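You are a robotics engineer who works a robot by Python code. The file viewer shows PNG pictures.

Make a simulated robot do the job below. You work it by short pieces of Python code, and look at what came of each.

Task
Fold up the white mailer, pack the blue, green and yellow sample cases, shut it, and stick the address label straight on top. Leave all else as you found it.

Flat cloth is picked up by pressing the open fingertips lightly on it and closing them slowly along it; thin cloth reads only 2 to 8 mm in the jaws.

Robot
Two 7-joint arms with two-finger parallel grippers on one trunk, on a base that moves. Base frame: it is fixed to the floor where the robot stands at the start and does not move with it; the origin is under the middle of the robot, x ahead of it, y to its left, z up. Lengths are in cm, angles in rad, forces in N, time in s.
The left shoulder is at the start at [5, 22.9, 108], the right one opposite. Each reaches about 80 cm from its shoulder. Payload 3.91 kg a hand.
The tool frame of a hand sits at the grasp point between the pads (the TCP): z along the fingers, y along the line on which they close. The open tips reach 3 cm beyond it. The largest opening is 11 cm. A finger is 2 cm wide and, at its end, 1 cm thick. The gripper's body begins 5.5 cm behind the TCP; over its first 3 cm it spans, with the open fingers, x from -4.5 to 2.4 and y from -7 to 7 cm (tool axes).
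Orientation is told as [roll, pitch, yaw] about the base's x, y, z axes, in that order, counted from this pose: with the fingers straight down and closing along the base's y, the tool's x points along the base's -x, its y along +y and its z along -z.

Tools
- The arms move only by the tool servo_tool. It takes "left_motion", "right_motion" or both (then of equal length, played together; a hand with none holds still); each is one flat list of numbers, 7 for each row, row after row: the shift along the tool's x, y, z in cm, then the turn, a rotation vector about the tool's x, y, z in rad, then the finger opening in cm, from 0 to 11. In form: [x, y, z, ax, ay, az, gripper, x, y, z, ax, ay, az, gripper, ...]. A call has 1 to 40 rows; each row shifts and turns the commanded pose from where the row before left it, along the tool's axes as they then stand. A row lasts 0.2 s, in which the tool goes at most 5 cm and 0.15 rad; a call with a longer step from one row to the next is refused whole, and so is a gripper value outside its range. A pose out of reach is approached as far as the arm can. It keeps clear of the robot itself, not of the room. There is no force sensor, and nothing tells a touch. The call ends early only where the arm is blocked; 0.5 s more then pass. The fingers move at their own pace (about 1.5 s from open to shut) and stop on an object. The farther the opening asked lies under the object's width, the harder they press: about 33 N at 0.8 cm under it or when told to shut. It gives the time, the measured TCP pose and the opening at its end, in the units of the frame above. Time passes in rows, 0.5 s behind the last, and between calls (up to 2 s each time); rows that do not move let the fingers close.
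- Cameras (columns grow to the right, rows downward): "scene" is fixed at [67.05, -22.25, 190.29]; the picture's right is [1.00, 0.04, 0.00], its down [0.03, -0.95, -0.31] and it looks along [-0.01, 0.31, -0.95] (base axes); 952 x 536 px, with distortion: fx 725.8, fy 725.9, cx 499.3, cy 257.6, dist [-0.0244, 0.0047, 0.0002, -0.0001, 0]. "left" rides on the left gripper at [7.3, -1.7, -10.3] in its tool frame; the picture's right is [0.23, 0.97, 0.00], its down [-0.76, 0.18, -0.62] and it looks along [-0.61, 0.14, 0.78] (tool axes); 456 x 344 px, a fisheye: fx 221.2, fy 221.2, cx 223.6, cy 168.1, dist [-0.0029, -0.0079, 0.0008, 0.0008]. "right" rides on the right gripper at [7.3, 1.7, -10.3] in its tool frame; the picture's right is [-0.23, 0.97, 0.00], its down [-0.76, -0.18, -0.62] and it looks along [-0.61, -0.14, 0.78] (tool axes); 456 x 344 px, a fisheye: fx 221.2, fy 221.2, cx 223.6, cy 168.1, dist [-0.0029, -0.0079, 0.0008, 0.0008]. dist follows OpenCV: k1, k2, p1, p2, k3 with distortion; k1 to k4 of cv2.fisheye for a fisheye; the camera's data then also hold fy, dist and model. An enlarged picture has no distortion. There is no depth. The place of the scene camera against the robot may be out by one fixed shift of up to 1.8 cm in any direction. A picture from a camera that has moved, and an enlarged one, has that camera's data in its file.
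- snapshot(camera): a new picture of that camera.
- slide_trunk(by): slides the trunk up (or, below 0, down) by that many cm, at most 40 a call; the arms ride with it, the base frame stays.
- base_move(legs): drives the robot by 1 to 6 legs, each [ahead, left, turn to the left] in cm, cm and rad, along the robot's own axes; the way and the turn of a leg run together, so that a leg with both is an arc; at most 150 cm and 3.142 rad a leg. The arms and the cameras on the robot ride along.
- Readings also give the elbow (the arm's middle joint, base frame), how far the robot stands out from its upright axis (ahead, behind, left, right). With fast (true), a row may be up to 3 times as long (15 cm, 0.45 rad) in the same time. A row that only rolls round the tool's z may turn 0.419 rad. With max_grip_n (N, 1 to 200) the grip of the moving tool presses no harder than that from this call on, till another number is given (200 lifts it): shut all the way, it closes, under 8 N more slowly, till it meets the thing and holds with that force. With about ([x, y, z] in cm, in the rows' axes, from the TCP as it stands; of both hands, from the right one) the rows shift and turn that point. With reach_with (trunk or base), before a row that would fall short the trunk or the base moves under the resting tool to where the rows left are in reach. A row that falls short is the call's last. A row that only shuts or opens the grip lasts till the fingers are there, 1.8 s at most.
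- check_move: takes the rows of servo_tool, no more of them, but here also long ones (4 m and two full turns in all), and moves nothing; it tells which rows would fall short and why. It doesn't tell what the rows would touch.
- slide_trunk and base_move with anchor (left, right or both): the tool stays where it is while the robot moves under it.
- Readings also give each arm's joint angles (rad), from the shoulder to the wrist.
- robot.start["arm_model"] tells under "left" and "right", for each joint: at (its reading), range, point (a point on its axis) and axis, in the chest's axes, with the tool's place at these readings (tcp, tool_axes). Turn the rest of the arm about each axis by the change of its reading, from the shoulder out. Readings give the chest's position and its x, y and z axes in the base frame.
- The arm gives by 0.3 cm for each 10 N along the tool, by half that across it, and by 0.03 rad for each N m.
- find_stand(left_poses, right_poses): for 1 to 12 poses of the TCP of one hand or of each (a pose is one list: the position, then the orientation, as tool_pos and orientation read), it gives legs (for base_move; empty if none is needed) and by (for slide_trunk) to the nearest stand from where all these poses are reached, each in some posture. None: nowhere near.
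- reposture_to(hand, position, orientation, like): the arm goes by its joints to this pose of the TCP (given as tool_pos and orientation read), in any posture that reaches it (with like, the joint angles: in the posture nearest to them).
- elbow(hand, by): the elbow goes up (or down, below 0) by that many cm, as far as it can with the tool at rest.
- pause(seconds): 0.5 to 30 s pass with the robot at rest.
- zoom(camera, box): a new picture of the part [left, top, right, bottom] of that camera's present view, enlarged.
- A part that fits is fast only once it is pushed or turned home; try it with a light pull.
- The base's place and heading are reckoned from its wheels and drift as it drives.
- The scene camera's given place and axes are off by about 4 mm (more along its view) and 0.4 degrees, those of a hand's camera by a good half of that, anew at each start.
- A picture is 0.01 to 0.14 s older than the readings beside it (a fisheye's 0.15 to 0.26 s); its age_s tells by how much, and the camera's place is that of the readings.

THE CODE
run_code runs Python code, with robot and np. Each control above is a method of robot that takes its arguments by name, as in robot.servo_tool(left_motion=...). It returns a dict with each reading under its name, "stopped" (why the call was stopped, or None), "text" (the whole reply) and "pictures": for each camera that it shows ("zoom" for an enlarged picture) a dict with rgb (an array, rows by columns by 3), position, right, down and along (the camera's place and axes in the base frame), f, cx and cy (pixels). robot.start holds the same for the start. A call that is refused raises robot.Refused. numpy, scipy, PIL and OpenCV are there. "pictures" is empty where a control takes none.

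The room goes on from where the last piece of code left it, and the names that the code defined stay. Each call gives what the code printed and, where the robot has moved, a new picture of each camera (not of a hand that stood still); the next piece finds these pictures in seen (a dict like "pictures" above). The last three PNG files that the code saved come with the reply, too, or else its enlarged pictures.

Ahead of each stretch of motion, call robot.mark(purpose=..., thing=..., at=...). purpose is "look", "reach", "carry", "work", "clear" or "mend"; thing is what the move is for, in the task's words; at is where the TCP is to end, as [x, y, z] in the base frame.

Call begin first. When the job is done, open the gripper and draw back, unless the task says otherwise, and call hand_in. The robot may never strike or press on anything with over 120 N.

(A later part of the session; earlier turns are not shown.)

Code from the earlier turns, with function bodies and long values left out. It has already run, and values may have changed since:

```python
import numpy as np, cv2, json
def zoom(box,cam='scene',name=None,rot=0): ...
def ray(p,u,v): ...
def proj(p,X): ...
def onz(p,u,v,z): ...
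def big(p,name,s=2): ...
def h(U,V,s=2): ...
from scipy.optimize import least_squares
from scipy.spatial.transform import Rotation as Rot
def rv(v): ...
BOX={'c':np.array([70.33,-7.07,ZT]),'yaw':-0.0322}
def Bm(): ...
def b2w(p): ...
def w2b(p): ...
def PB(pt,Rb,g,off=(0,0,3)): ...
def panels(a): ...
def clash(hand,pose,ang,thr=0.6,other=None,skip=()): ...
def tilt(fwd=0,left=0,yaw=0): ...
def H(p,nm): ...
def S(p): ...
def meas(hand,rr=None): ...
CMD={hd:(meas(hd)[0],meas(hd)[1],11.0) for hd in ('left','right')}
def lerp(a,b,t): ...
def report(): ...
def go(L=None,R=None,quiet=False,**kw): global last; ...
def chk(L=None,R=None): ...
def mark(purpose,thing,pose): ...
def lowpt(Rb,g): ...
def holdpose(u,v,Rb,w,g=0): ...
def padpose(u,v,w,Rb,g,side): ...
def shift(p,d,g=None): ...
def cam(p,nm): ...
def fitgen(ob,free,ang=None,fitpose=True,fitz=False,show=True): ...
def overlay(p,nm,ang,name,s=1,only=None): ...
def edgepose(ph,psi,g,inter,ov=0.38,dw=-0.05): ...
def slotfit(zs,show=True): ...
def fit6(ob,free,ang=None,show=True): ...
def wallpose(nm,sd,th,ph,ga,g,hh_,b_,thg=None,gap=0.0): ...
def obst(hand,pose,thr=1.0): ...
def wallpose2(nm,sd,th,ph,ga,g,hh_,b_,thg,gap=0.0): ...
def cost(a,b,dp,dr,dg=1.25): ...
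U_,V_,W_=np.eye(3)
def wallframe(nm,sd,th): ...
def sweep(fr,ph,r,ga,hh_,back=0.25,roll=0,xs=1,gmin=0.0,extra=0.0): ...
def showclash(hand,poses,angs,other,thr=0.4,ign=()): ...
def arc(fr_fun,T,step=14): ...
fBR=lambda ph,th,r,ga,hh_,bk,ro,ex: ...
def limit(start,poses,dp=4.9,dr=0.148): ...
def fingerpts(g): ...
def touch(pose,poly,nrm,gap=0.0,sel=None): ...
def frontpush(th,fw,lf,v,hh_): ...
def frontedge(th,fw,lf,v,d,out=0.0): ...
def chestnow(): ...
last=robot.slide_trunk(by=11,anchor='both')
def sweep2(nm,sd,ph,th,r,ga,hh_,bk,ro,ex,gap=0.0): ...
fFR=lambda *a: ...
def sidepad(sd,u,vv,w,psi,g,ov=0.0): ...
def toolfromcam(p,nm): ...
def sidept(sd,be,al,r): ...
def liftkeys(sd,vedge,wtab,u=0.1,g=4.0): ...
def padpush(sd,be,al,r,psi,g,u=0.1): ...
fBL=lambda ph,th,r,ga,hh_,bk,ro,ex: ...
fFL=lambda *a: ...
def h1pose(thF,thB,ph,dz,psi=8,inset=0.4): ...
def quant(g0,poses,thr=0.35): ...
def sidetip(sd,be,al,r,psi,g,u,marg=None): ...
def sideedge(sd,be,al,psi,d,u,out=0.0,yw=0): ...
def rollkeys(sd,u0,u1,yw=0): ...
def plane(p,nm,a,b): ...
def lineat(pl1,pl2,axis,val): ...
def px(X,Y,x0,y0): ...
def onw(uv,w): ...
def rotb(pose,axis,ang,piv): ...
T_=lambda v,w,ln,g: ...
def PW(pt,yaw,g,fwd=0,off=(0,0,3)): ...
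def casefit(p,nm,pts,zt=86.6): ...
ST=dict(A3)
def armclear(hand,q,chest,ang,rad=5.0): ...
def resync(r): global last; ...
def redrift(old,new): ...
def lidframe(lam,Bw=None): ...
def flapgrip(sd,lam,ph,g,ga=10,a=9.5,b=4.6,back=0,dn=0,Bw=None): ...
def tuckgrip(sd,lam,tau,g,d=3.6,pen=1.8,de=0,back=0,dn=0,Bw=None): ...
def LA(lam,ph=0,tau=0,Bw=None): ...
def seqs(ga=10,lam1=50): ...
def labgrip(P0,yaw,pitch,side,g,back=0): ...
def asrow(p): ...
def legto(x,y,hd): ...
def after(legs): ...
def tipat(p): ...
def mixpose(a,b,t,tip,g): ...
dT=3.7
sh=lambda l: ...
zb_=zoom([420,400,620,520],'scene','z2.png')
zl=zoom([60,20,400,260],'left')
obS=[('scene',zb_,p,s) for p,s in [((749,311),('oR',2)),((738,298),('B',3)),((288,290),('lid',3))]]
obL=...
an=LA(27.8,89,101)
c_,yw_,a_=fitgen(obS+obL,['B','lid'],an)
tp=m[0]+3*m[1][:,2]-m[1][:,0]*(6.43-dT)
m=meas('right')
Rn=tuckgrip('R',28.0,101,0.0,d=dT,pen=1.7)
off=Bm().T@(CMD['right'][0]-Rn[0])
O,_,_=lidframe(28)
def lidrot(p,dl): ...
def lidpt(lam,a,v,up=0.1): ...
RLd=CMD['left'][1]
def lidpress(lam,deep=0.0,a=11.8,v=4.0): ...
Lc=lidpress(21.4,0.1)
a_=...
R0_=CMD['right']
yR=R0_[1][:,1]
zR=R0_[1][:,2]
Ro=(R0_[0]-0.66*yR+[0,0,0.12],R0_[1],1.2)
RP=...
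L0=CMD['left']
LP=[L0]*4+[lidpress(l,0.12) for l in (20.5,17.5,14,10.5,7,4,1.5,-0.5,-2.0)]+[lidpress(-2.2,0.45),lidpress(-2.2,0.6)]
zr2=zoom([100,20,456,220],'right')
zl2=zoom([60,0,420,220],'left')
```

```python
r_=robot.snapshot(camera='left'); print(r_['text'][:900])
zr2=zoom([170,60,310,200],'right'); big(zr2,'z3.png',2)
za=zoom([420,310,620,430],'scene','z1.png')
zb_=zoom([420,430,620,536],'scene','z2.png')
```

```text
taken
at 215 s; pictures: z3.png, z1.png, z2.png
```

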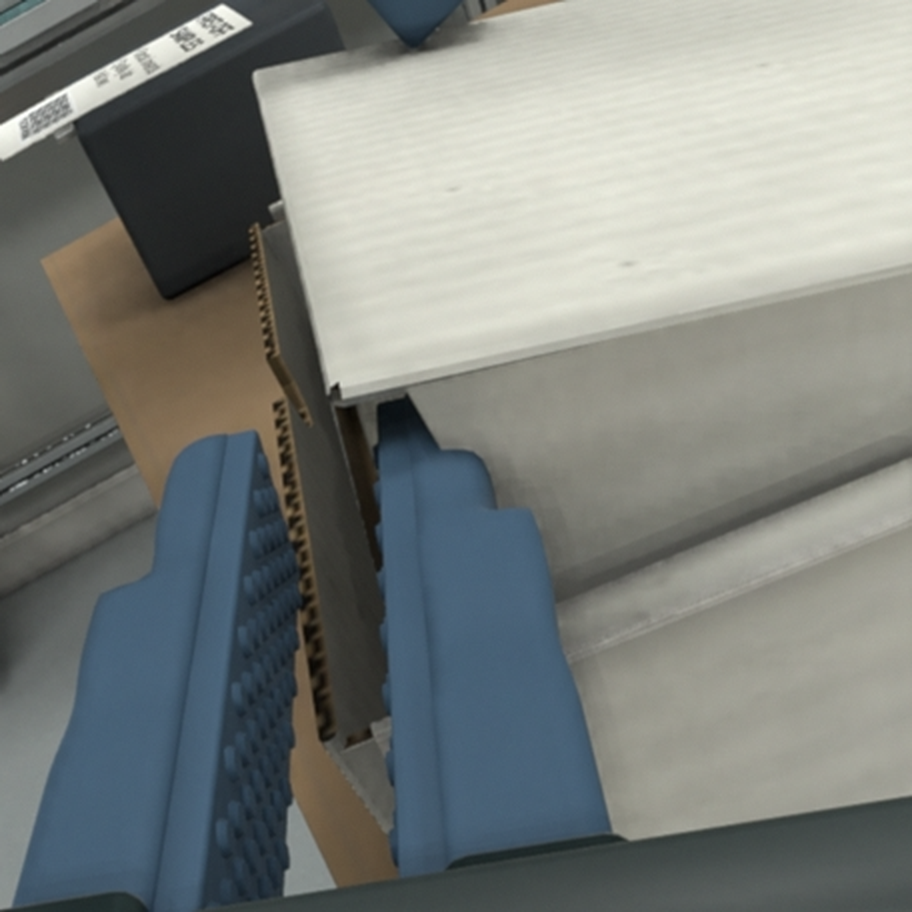

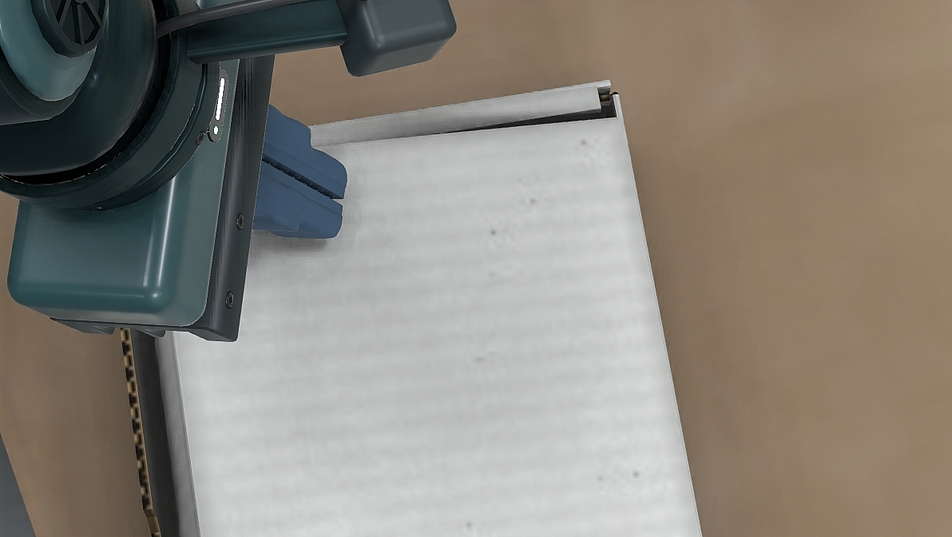

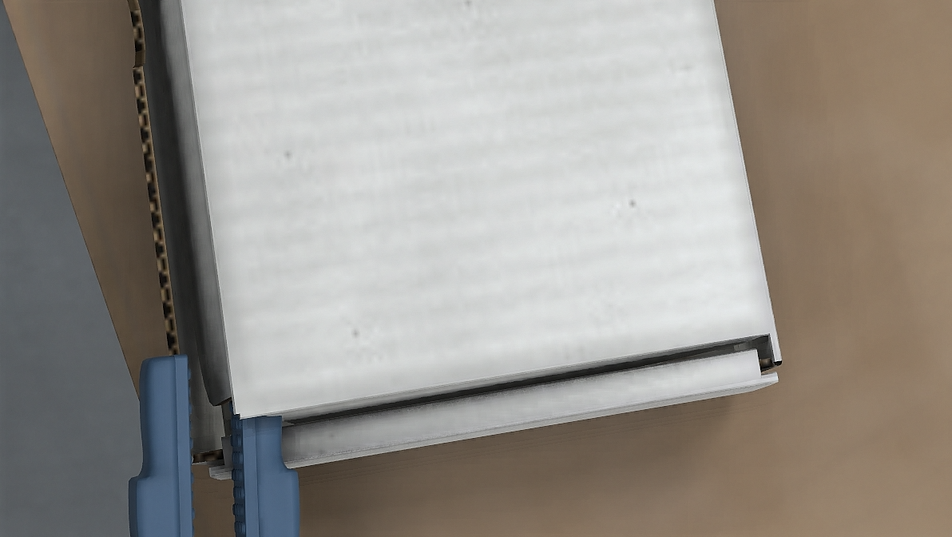

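```python
obS=[('scene',zb_,p,s) for p,s in [((238,417),('lid',3)),((779,362),('B',3)),((777,377),('oR',2)),((210,473),('oR',3))]]+[('scene',za,p,s) for p,s in [((610,83),('oL',2)),((617,94),('B',2))]]
obR=[('right',zr2,h(*p),s) for p,s in [((254,72),('lid',2)),((337,389),('lid',3)),((326,738),('F',3)),((254,227),('F',2)),((274,208),('oL',3))]]
an=LA(13,90,95,Bw=87); Bprev=dict(BOX)
c_,yw_,a_=fitgen(obS+obR,['B','lid','F'],an,fitz=True); print('lam',180-a_['B']-a_['lid'])
BOX['c']=c_.copy(); BOX['yaw']=yw_; ST.update(B=a_['B'],F=a_['F']); an.update(a_)
resync(last); report()
overlay(zr2,'right',an,'z1.png',2,only=['lid','tuck','fR','F','sR','oR'])
m=meas('right'); O,h2,n2=lidframe(180-a_['B']-a_['lid'])
for sy,nm in ((0.61,'pad'),(1.56,'back')):
  for sx in (1,-1):
    X=w2b(m[0]+m[1]@np.array([sx,sy,1.0])); print(nm,sx,X,'a %.2f b %.2f'%((X-O)@h2,(X-O)@n2))
print('tool z in box',Bm().T@m[1][:,2])
```

```text
c [ 69.04 -14.4   85.59] yaw 0.1869 {'B': 89.2, 'lid': 77.0, 'F': 82.6} res [0.17 0.29 0.19 0.13 0.14 0.28 0.59 0.69 0.79 0.38 0.44]
lam 13.799999999999997
base [20.48, -13.92, 0.083] stopped stopped in row 15 (left hand): the arm was blocked; the commanded pose is now the measured one t 215.3
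left tip(box) [-1.87  8.93  9.69] err(box) [0. 0. 0.] rot err [0. 0. 0.] g 0.01 q [ 1.67  0.46 -1.8   1.98 -1.97  1.28  1.43]
right tip(box) [-7.24 -8.47  9.4 ] err(box) [0. 0. 0.] rot err [0. 0. 0.] g 1.22 q [ 0.34  0.83 -0.56  1.57 -0.69  1.19 -1.48]
t 215.3 stopped stopped in row 15 (left hand): the arm was blocked; the commanded pose is now the measured one chest [20.39, -14.3, 119.35]
pad 1 [ -6.69 -10.52  10.33] a 14.56 b 0.33
pad -1 [ -7.03 -10.54   8.36] a 14.42 b 2.32
back 1 [ -5.76 -10.63  10.18] a 13.62 b 0.26
back -1 [ -6.1  -10.64   8.2 ] a 13.48 b 2.26
tool z in box [ 0.11  0.99 -0.03]
at 215 s; pictures: z1.png
```

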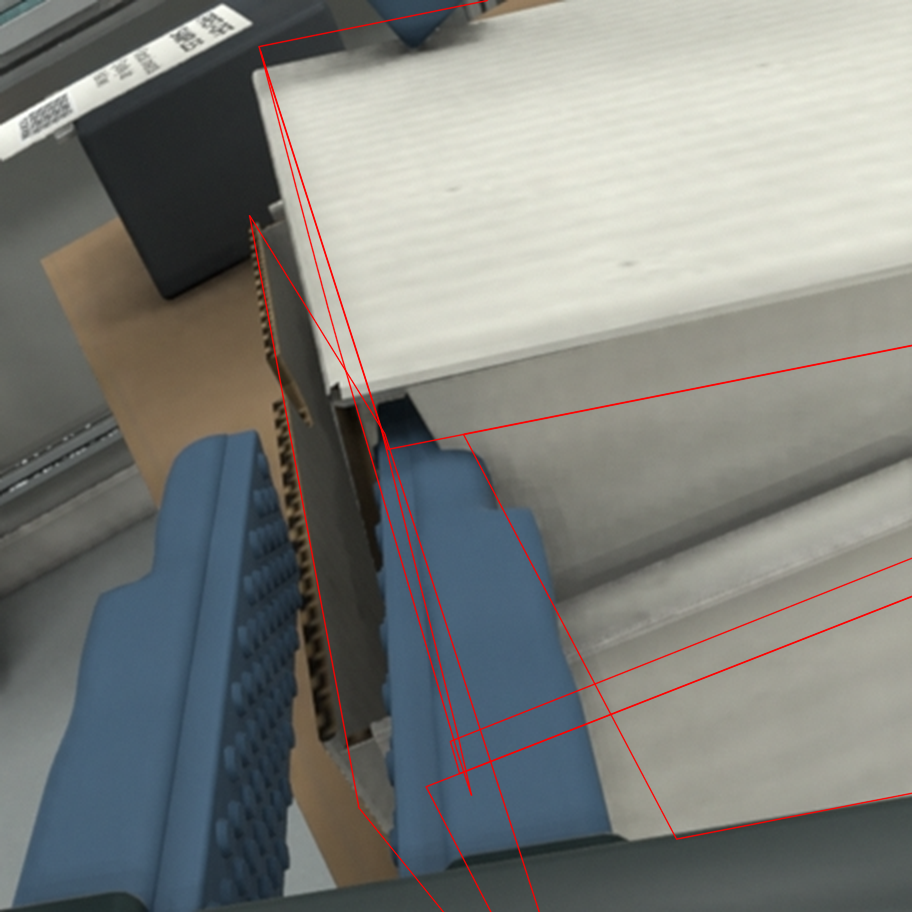

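```python
def fitfull(ob,free,ang,w=1.0):
    def res(x):
        a=dict(ang); a.update(dict(zip(free,x[6:]))); pn=panels(a); r=[]; Rm=rv([0,0,BOX['yaw']+x[3]])@rv([x[4],x[5],0])
        for nm,p,uv,sp in ob:
            X=BOX['c']+x[:3]+Rm@(pn[sp[0]][sp[1]]+np.array([0,0,0.08])); o_,d=ray(cam(p,nm),*uv); r+=list((X-o_)-d*((X-o_)@d))
        return np.array(r)
    s=least_squares(res,np.r_[np.zeros(6),[ang[k] for k in free]]); x=s.x; Rm=rv([0,0,BOX['yaw']+x[3]])@rv([x[4],x[5],0])
    print('c',BOX['c']+x[:3],'yaw %.3f roll %.1f pitch %.1f'%(BOX['yaw']+x[3],np.degrees(x[4]),np.degrees(x[5])),dict(zip(free,x[6:].round(1).tolist())),np.linalg.norm(s.fun.reshape(-1,3),axis=1))
    print('corner heights',{k:round(float((BOX['c']+x[:3]+Rm@np.array(v))[2]-85.1),2) for k,v in dict(FR=(-7.5,-11.6,0),FL=(-7.5,11.6,0),BR=(7.5,-11.6,0),BL=(7.5,11.6,0)).items()})
    return BOX['c']+x[:3],Rm,dict(zip(free,x[6:]))
zl=zoom([160,0,456,220],'left'); big(zl,'z2.png',2)
cF,RF,aF=fitfull(obS+obR,['B','lid','F'],an)
lam=180-aF['B']-aF['lid']; O,h2,n2=lidframe(lam,aF['B']); print('lam',lam)
for sy,nm in ((0.61,'pad'),(1.56,'back')):
  for sx in (1,-1):
    X=RF.T@(m[0]+m[1]@np.array([sx,sy,1.0])-cF); print(nm,sx,X,'a %.2f b %.2f'%((X-O)@h2,(X-O)@n2))
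mL=meas('left'); print('L tip',RF.T@(mL[0]+3*mL[1][:,2]-cF),'R z',RF.T@m[1][:,2])
```

```text
c [ 69.33 -14.92  86.21] yaw 0.191 roll -3.6 pitch -1.7 {'B': 88.5, 'lid': 79.0, 'F': 83.1} [0.18 0.1  0.02 0.07 0.1  0.21 0.19 0.14 0.03 0.01 0.12]
corner heights {'FR': 1.61, 'FL': 0.16, 'BR': 2.05, 'BL': 0.6}
lam 12.41296673930573
pad 1 [ -6.65 -10.52   9.28] a 14.38 b 1.01
pad -1 [ -7.05 -10.41   7.32] a 14.34 b 3.01
back 1 [ -5.72 -10.62   9.09] a 13.43 b 1.00
back -1 [ -6.12 -10.51   7.13] a 13.40 b 3.00
L tip [-1.75  8.91  9.71] R z [0.11 0.99 0.03]
at 215 s; pictures: z2.png
```

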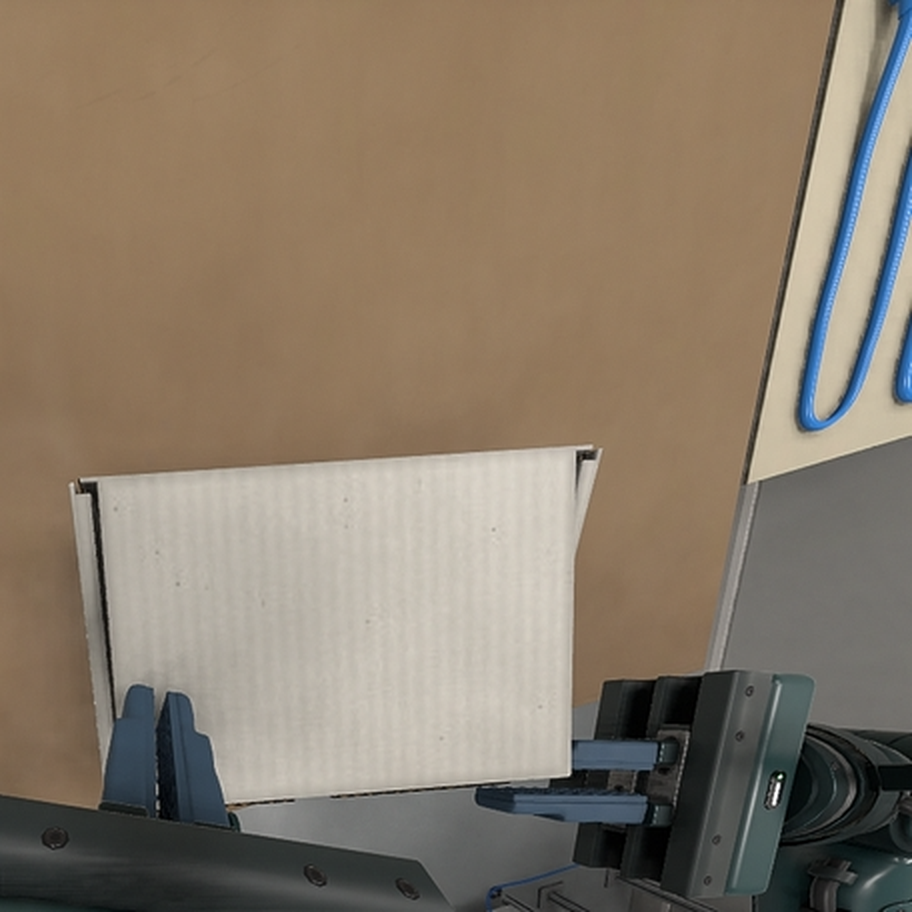

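```python
BOX['c']=np.array([69.3,-14.6,85.1]); BOX['yaw']=0.19
L0=CMD['left']; Lu=(L0[0]+[0,1.2,2.6],L0[1],0.0)
mark('mend','white mailer: unload the lid',Lu)
r=go([(L0[0]+[0,0,0.7],L0[1],0.0),(L0[0]+[0,0.3,1.8],L0[1],0.0),Lu],None)
print(r['text'][:700])
zr2=zoom([170,60,310,200],'right'); big(zr2,'z3.png',2)
za=zoom([420,310,620,430],'scene','z1.png')
zb_=zoom([420,430,620,536],'scene','z2.png')
```

```text
left tip(box) [-1.73 10.53 12.49] err(box) [ 0.11  0.15 -0.29] rot err [6. 3. 1.] g 0.01 q [ 1.71  0.51 -1.77  2.   -1.91  1.31  1.38]
right tip(box) [-7.31 -8.35  9.78] err(box) [ 0.18 -0.15 -0.13] rot err [ 6.  3. -2.] g 1.21 q [ 0.33  0.82 -0.55  1.57 -0.69  1.2  -1.48]
t 216.9 stopped None chest [20.42, -14.23, 119.41]
time: 216.9
left_tool_pos: [64.46, -4.48, 100.36]
left_orientation: [0.0, 0.394, 3.052]
left_width: 0.01
left_joint angles: [1.71, 0.511, -1.772, 2.004, -1.908, 1.309, 1.384]
left_elbow: [49.91, 24.92, 122.67]
right_tool_pos: [63.93, -27.17, 94.94]
right_orientation: [-1.456, 1.398, -2.952]
right_width: 1.21
right_joint angles: [0.333, 0.822, -0.552, 1.569, -0.688, 1.197, -1.484]
right_elbow: [37.77, -57.71, 99.23]
left joints allow a turn about the tool's z of: [4.363, -2.094]
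trunk travel left (down, up): [-41.4, 8.9]
robot x, y, heading: [20.49, -13.91, 0.083]
stands out: [49.8, 29.5, 42.5, 52.1]
chest position: [20.42, -14.23, 119.41]
chest axes: [[0.9962, 0.0871, -0.0001], [-0.0871, 0.9
at 217 s; pictures: scene, left, z3.png, z1.png, z2.png
```

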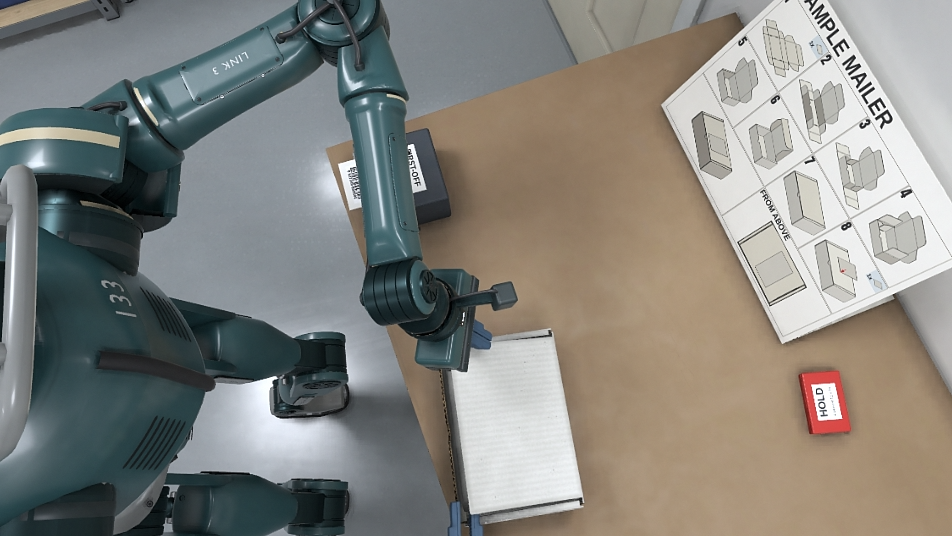

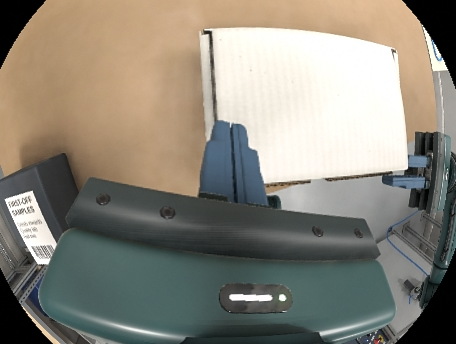

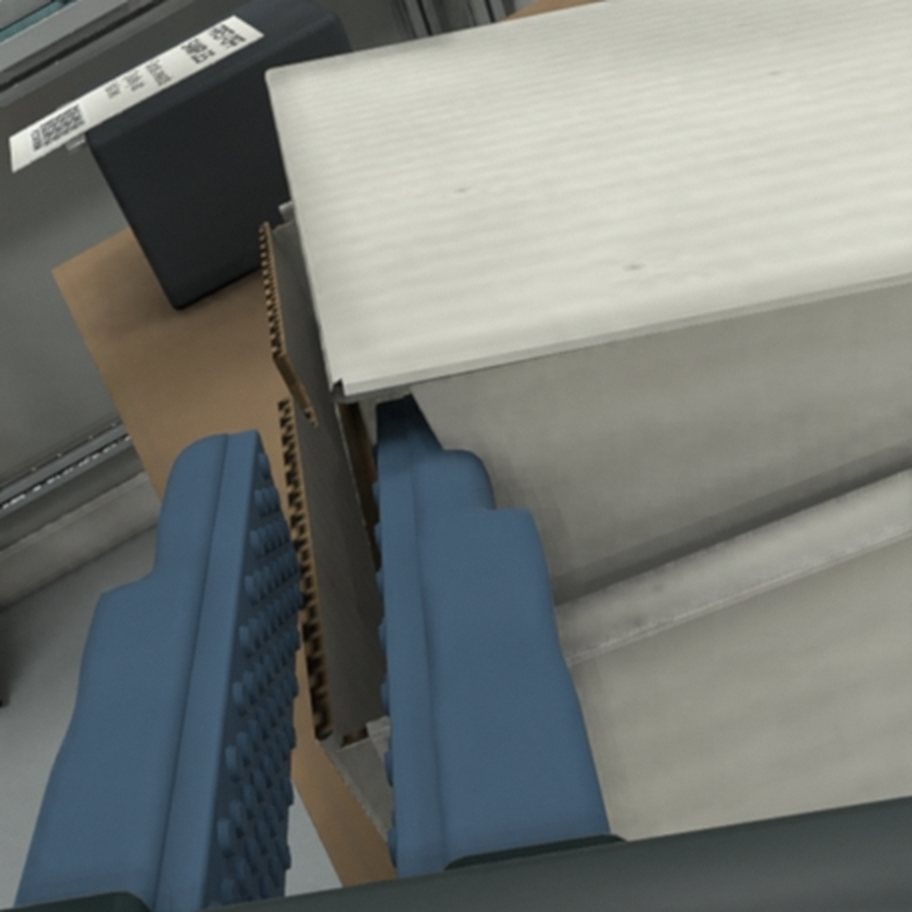

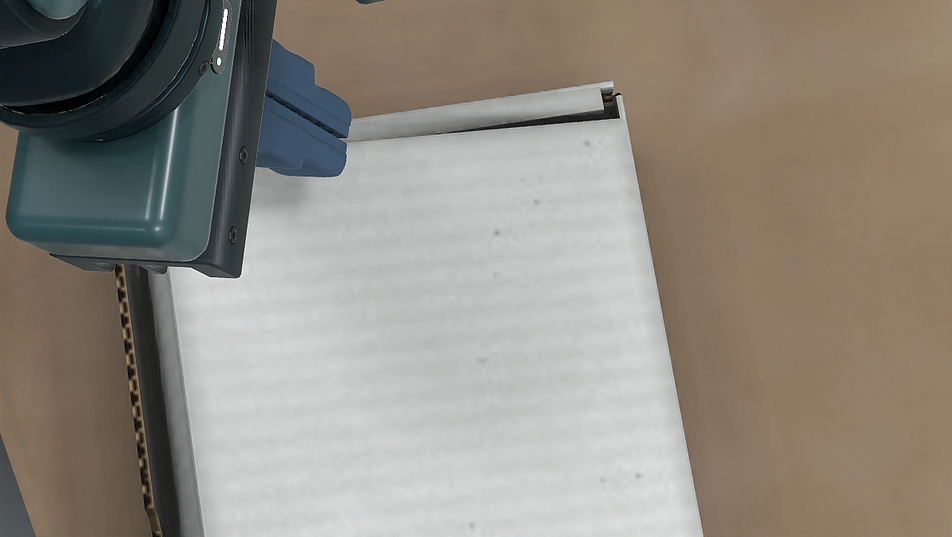

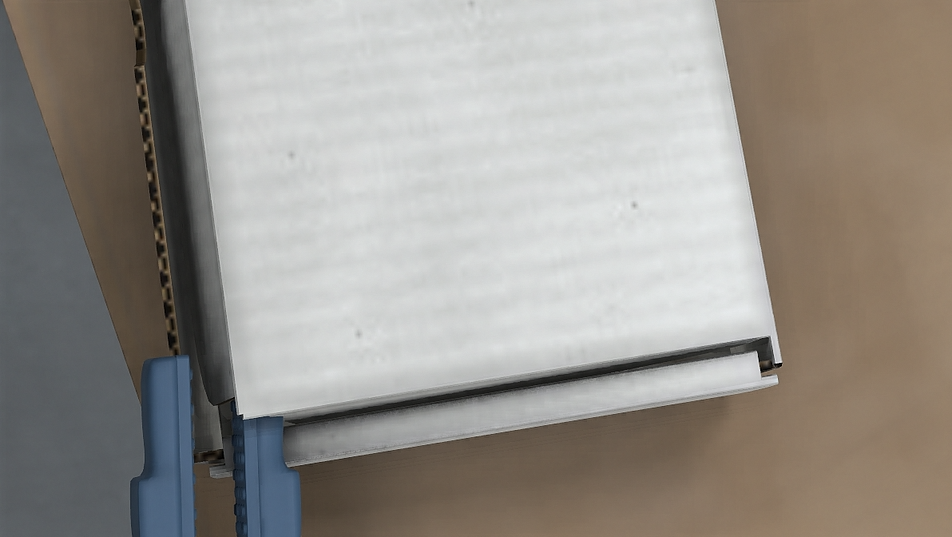

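```python
obS=[('scene',zb_,p,s) for p,s in [((241,417),('lid',3)),((779,364),('B',3)),((778,380),('oR',2)),((209,472),('oR',3))]]+[('scene',za,p,s) for p,s in [((613,85),('oL',2)),((619,95),('B',2))]]
obR=[('right',zr2,h(*p),s) for p,s in [((267,72),('lid',2)),((339,386),('lid',3)),((321,737),('F',3)),((263,226),('F',2)),((284,208),('oL',3))]]
cF,RF,aF=fitfull(obS+obR,['B','lid','F'],dict(an,**aF)); lam=180-aF['B']-aF['lid']; print('lam',lam)
resync(last)
BOX['c']=np.array([69.8,-11.8,85.1]); BOX['yaw']=0.15; ST.update(B=aF['B'],F=aF['F'])
Rw=Bm()@RF.T; R0_=CMD['right']; Rdn=(BOX['c']+Rw@(R0_[0]-cF)+[0,0,-0.1],Rw@R0_[1],1.2)
print('R goes',Rdn[0]-R0_[0],'tip',tipat(Rdn),Bm().T@Rdn[1][:,2])
Rm=lerp(R0_,Rdn,0.75); Rm=(np.r_[lerp(R0_,Rdn,0.92)[0][:2],Rm[0][2]],Rm[1],1.2)
RP=[lerp(R0_,Rm,0.2),lerp(R0_,Rm,0.5),lerp(R0_,Rm,0.8),Rm,lerp(Rm,Rdn,0.7),Rdn]
Lh=PB((-3.0,11.9,10.2),tilt(12,4,180),0)
L0=CMD['left']; Lm=(lerp(L0,Lh,0.8)[0]+[0,0,1.2],lerp(L0,Lh,0.8)[1],0)
LP=[lerp(L0,Lm,0.25),lerp(L0,Lm,0.6),lerp(L0,Lm,0.9),Lm,lerp(Lm,Lh,0.7),Lh]
print([tipat(p).round(1).tolist() for p in LP]); LP=limit(L0,LP); print(len(LP))
mark('mend','white mailer: set it flat again',Rdn)
r=go(LP,[p[:2]+(1.2,) for p in RP])
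zl=zoom([150,0,350,200],'left'); big(zl,'z3.png',2)
za=zoom([420,280,620,400],'scene','z1.png')
zb_=zoom([420,410,620,530],'scene','z2.png')
```

```text
c [ 69.29 -14.89  86.  ] yaw 0.183 roll -3.3 pitch -0.6 {'B': 88.5, 'lid': 78.8, 'F': 83.5} [0.12 0.11 0.03 0.02 0.03 0.08 0.08 0.12 0.04 0.04 0.03]
corner heights {'FR': 1.5, 'FL': 0.16, 'BR': 1.64, 'BL': 0.3}
lam 12.615838340341455
base [20.49, -13.91, 0.083] stopped None t 216.9
R goes [ 0.26  2.79 -1.58] tip [-7.1  -8.62  8.37] [0.11 0.99 0.04]
[[-3.0, 8.6, 12.3], [-3.0, 9.8, 12.1], [-3.0, 10.8, 11.9], [-3.0, 11.1, 11.9], [-3.0, 11.7, 10.7], [-3.0, 11.9, 10.2]]
6
left tip(box) [-3.05 11.88 10.04] err(box) [-0.04 -0.02 -0.16] rot err [-1.  1.  0.] g 0.01 q [ 1.66  0.61 -1.77  1.93 -1.75  1.3   1.41]
right tip(box) [-7.09 -8.6   8.52] err(box) [0.03 0.02 0.16] rot err [-2. -2.  4.] g 1.11 q [ 0.32  0.73 -0.57  1.53 -0.7   1.15 -1.52]
t 218.6 stopped None chest [20.33, -14.11, 119.68]
at 219 s; pictures: scene, right, left, z3.png, z1.png, z2.png
```

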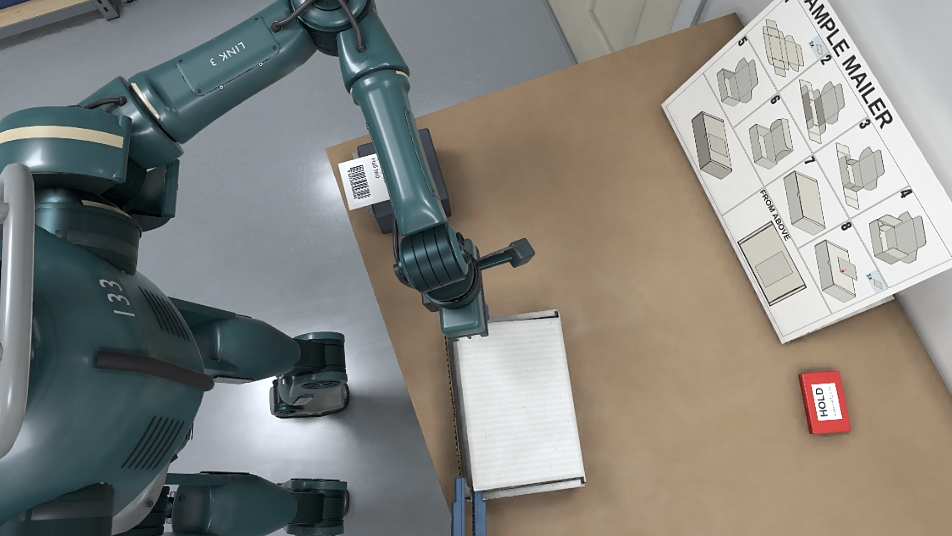

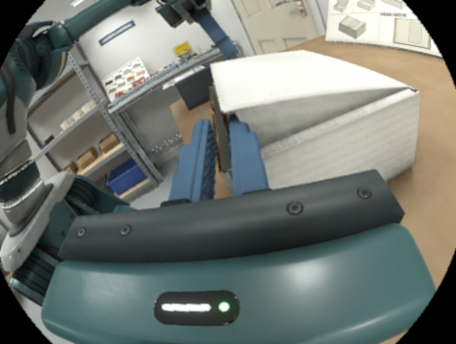

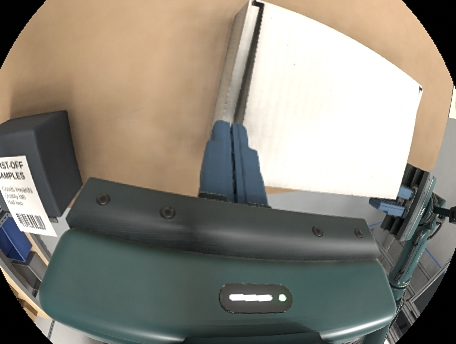

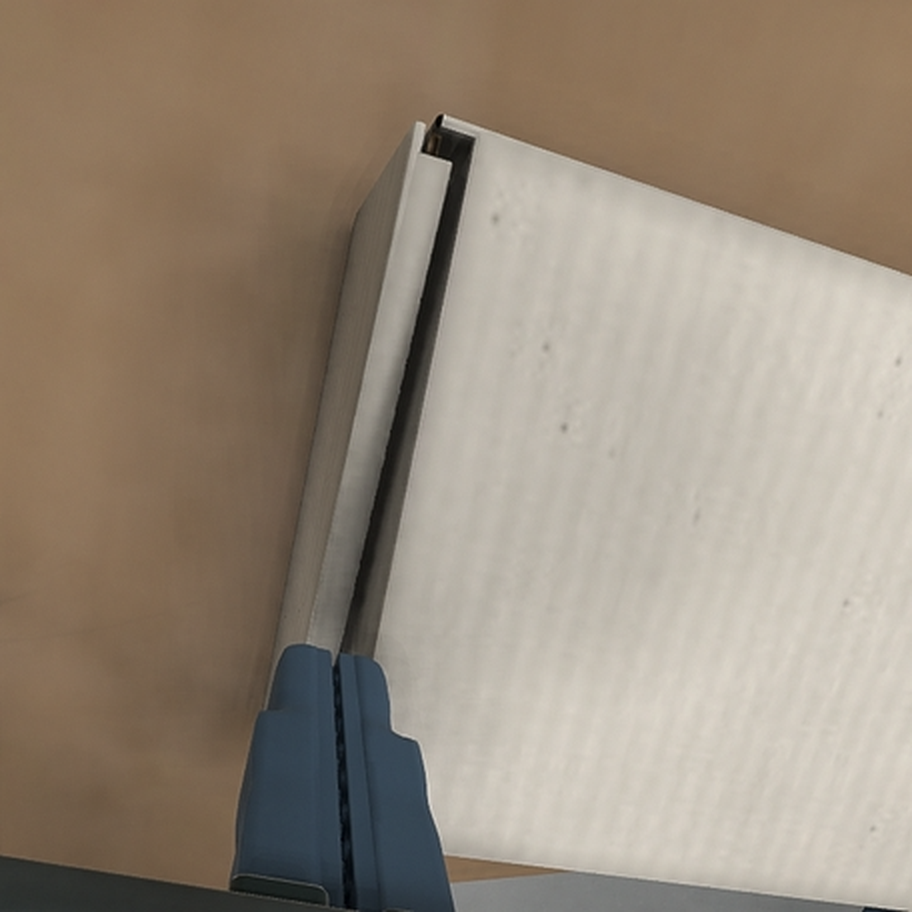

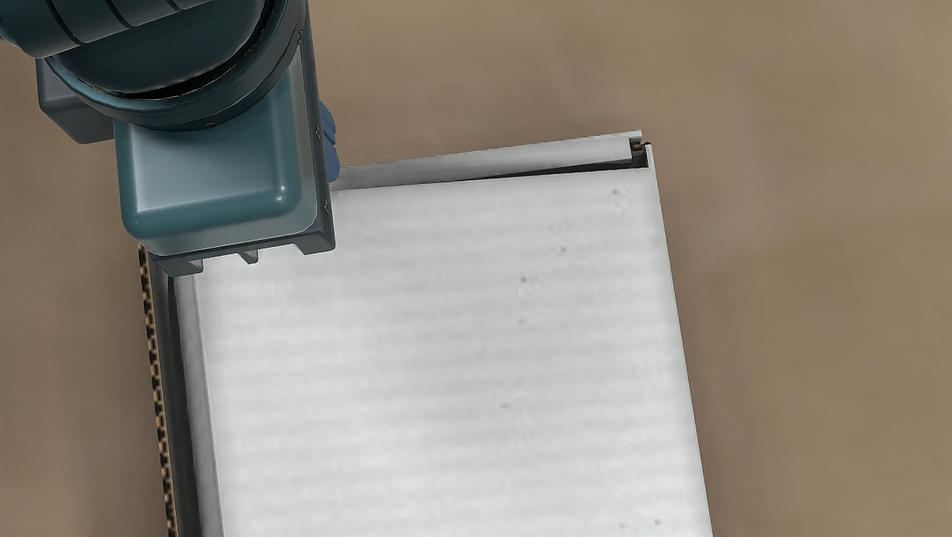

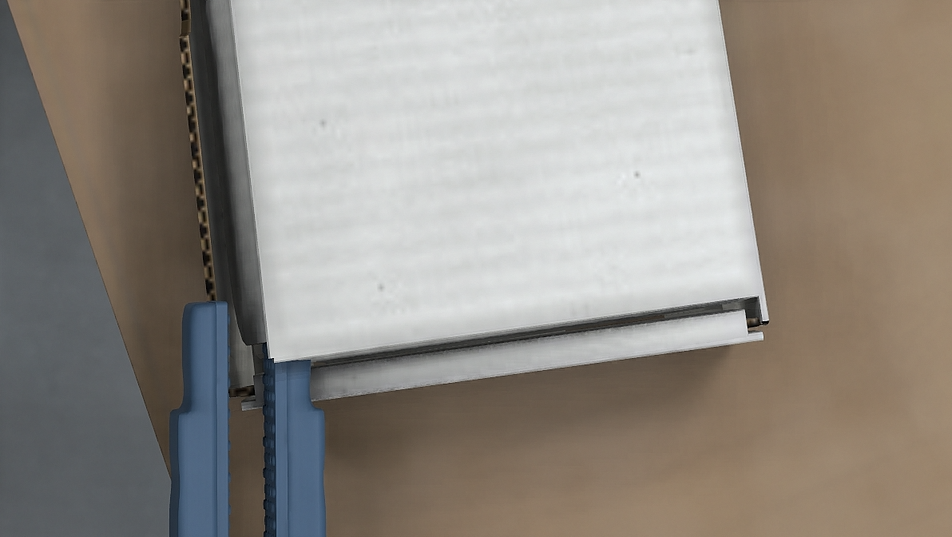

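```python
import inspect
report()
s=robot.snapshot(camera='scene')['pictures']['scene']
c=proj(s,b2w(np.array([0,0,7.])))
print(c)
za=zoom([int(c[0]-110),int(c[1]-80),int(c[0]+110),int(c[1]+80)],'scene','za.png')
pl=robot.snapshot(camera='left')['pictures']['left']; big(pl,'zl.png')
pr=robot.snapshot(camera='right')['pictures']['right']; big(pr,'zr.png')
```

```text
left tip(box) [-3.05 11.88 10.04] err(box) [-0.04 -0.02 -0.16] rot err [-1.  1.  0.] g 0.01 q [ 1.66  0.61 -1.77  1.93 -1.75  1.3   1.41]
right tip(box) [-7.09 -8.6   8.52] err(box) [0.03 0.02 0.16] rot err [-2. -2.  4.] g 1.11 q [ 0.32  0.73 -0.57  1.53 -0.7   1.15 -1.52]
t 218.6 stopped None chest [20.33, -14.11, 119.68]
[522.71 411.37]
at 219 s; pictures: za.png, zl.png, zr.png
```

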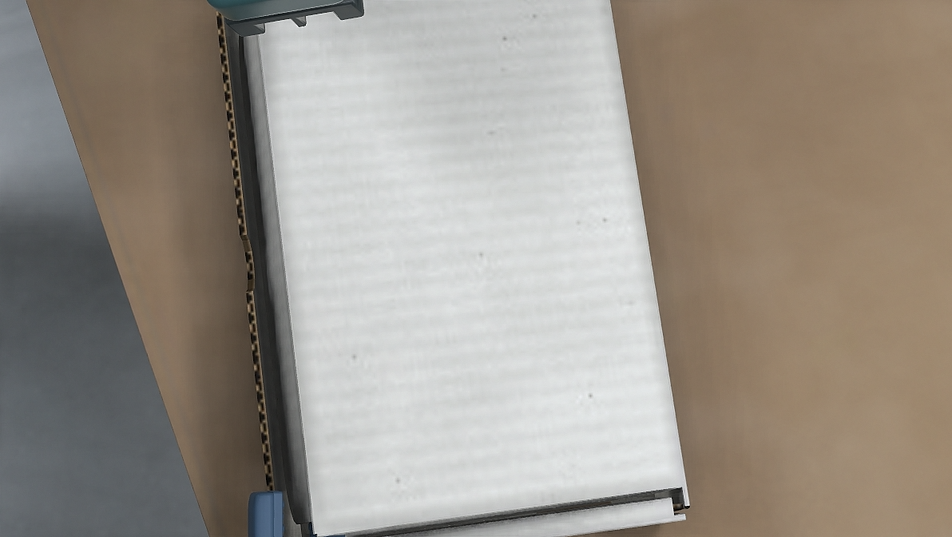

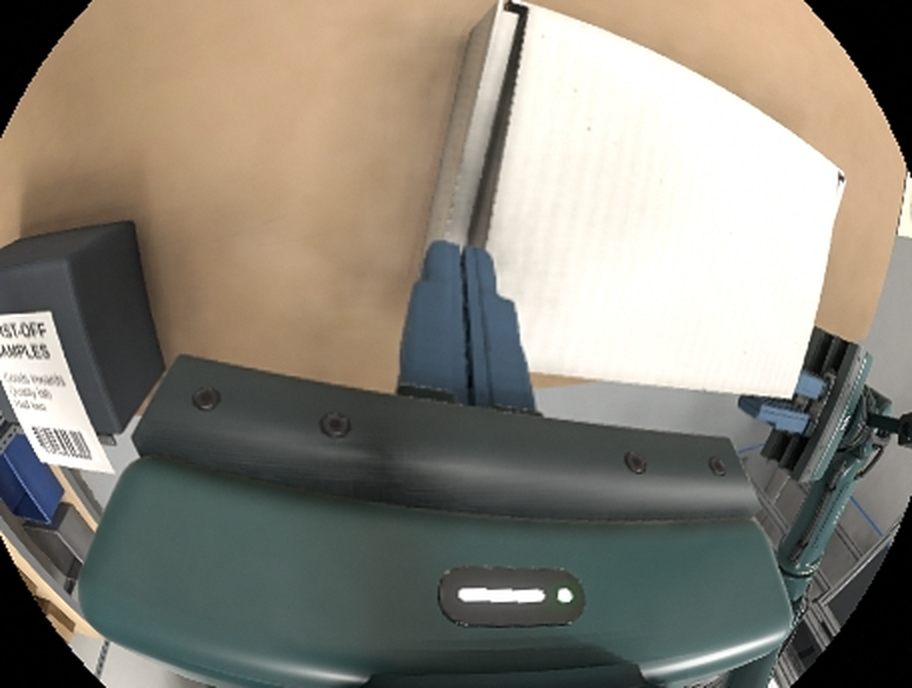

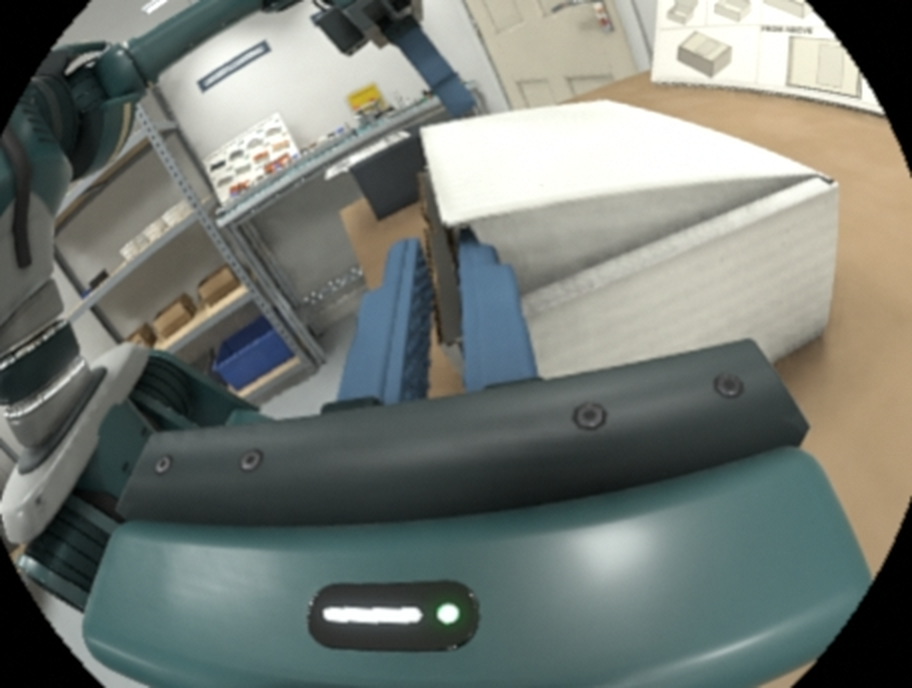

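```python
ang=LA(12.5,90,85)
overlay(pl,'left',ang,'ol.png',s=2,only=['lid','oL','sL','oR','sR','F','B'])
zb=zoom([400,310,640,510],'scene')
overlay(zb,'scene',ang,'os.png',s=1,only=['lid','oL','sL','oR','sR','F','B'])
overlay(pr,'right',ang,'or.png',s=2,only=['lid','oL','sL','oR','sR','F','B','fR','tuck'])
```

```text
at 219 s; pictures: ol.png, os.png, or.png
```

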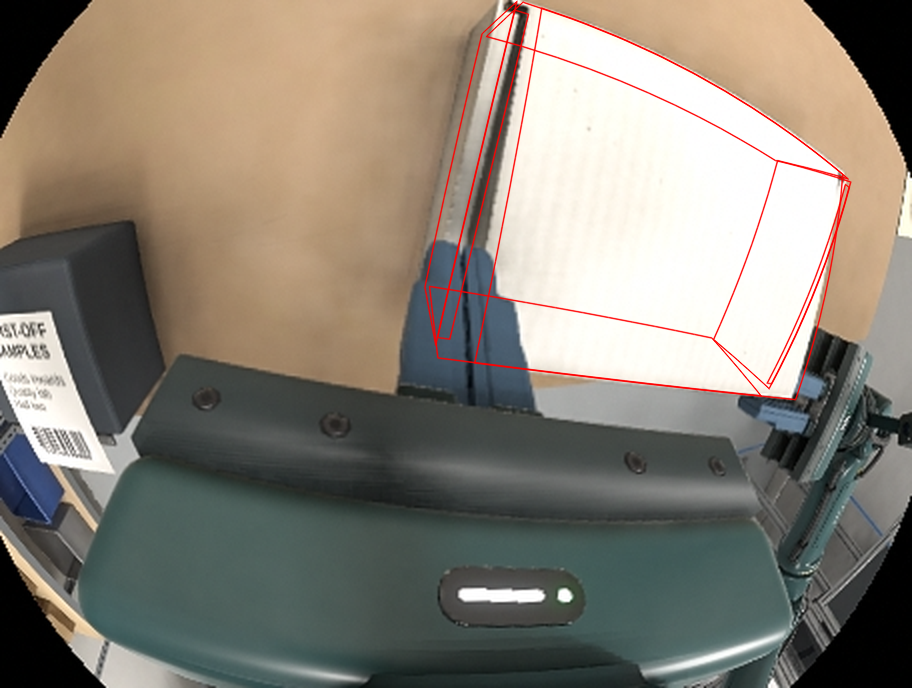

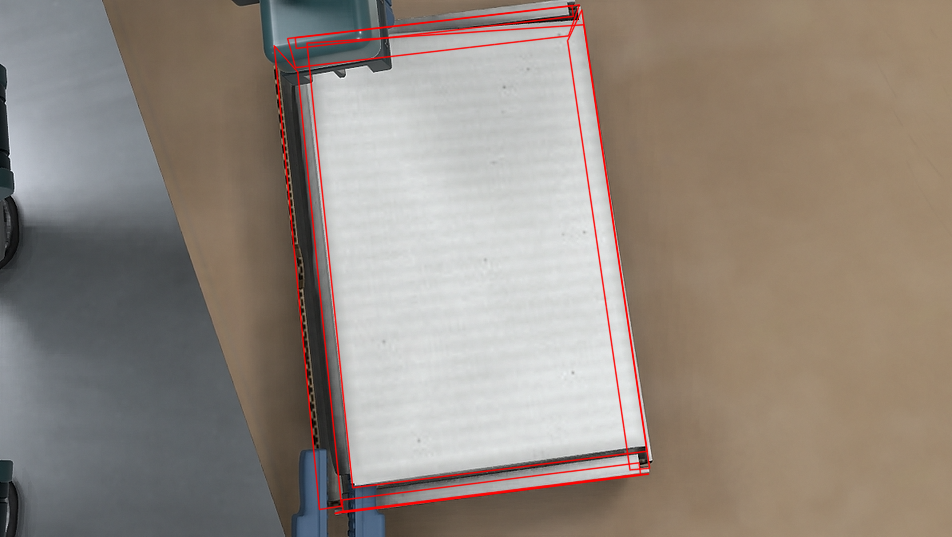

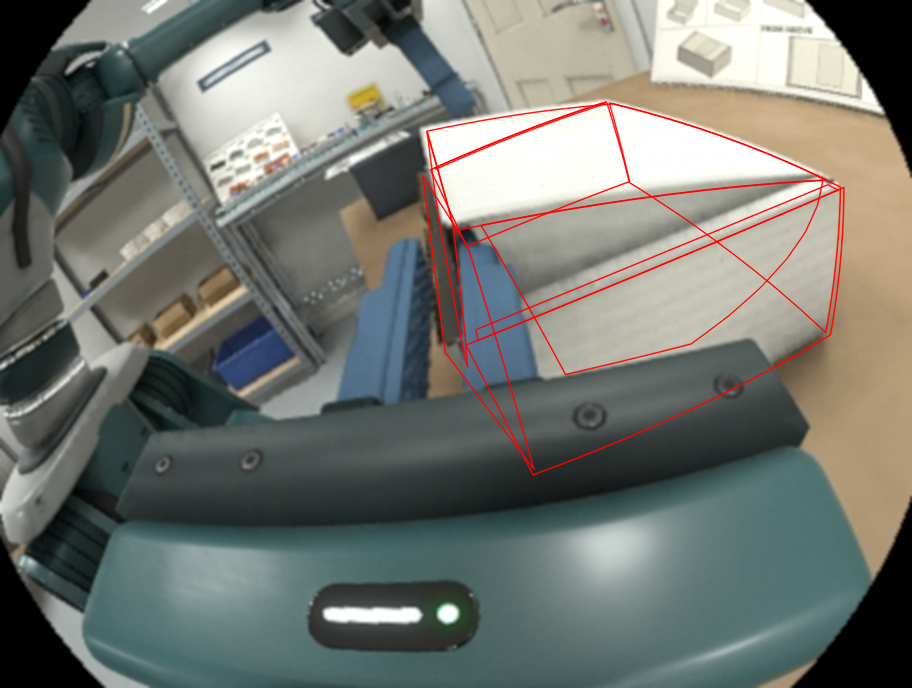

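```python
L0=CMD['left']; t0=tipat(L0); print(t0)
La=shift(L0,[0,11.9-t0[1],7.9-t0[2]]); Lb=shift(La,[0,0,-1.5])
mark('mend','white mailer: hold it down by its left wall',Lb)
ps=[lerp(L0,La,0.5),La,lerp(La,Lb,0.4),lerp(La,Lb,0.75),Lb]
go(L=ps)
```

```text
[-3.  11.9 10.2]
left tip(box) [-3.12 11.84  7.51] err(box) [-0.15 -0.05  1.1 ] rot err [-5. -9. -1.] g 0.01 q [ 1.6   0.6  -1.79  1.92 -1.82  1.26  1.43]
right tip(box) [-7.09 -8.6   8.52] err(box) [0.01 0.02 0.16] rot err [-3. -5. -1.] g 1.2 q [ 0.32  0.73 -0.57  1.53 -0.7   1.15 -1.52]
t 219.7 stopped None chest [20.22, -14.14, 119.73]
at 220 s; pictures: scene, left
```

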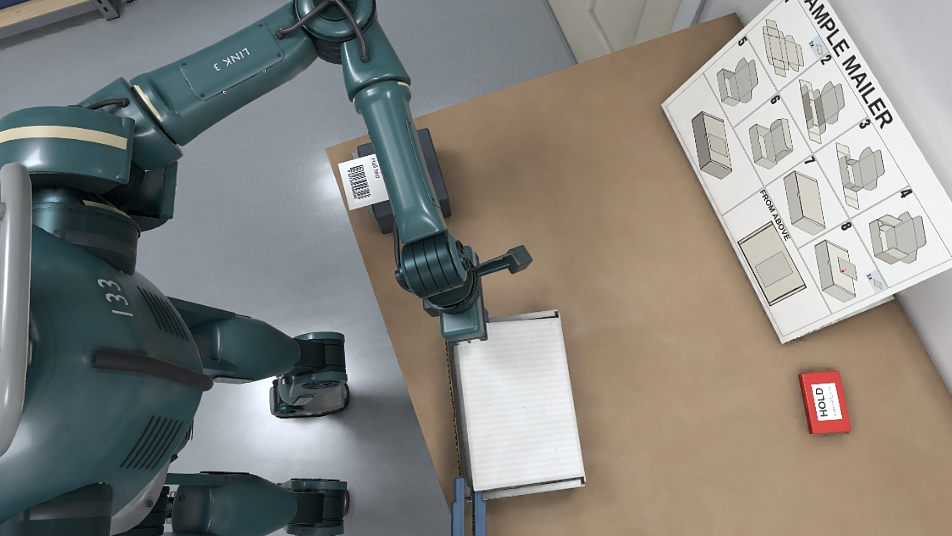

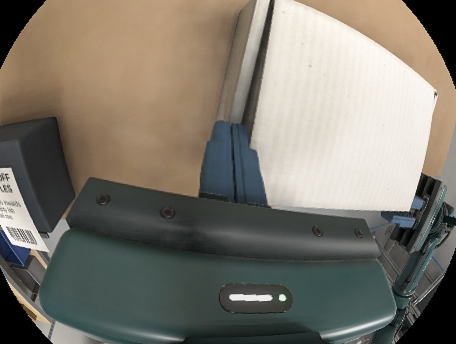

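```python
Rs=CMD['right']
zt=Rs[1][:,2]
def rback(d,g=1.2): return (Rs[0]-zt*d,Rs[1],g)
mark('mend','white mailer: draw the caught finger out',rback(6))
go(R=[rback(0.4),rback(0.9),rback(1.4)])
zc=zoom([400,310,640,510],'scene','za.png')
pr=robot.snapshot(camera='right')['pictures']['right']; big(pr,'zr.png')
```

```text
left tip(box) [-3.14 11.53  7.46] err(box) [-0.17 -0.31  1.05] rot err [-19. -11.  -5.] g 0.12 q [ 1.6   0.6  -1.79  1.92 -1.82  1.25  1.43]
right tip(box) [-7.4  -9.2   8.74] err(box) [-0.12  0.8   0.41] rot err [ 4. -2. 10.] g 1.19 q [ 0.31  0.74 -0.56  1.52 -0.69  1.18 -1.53]
t 220.7 stopped None chest [20.17, -14.06, 119.61]
at 221 s; pictures: scene, right, left, za.png, zr.png
```

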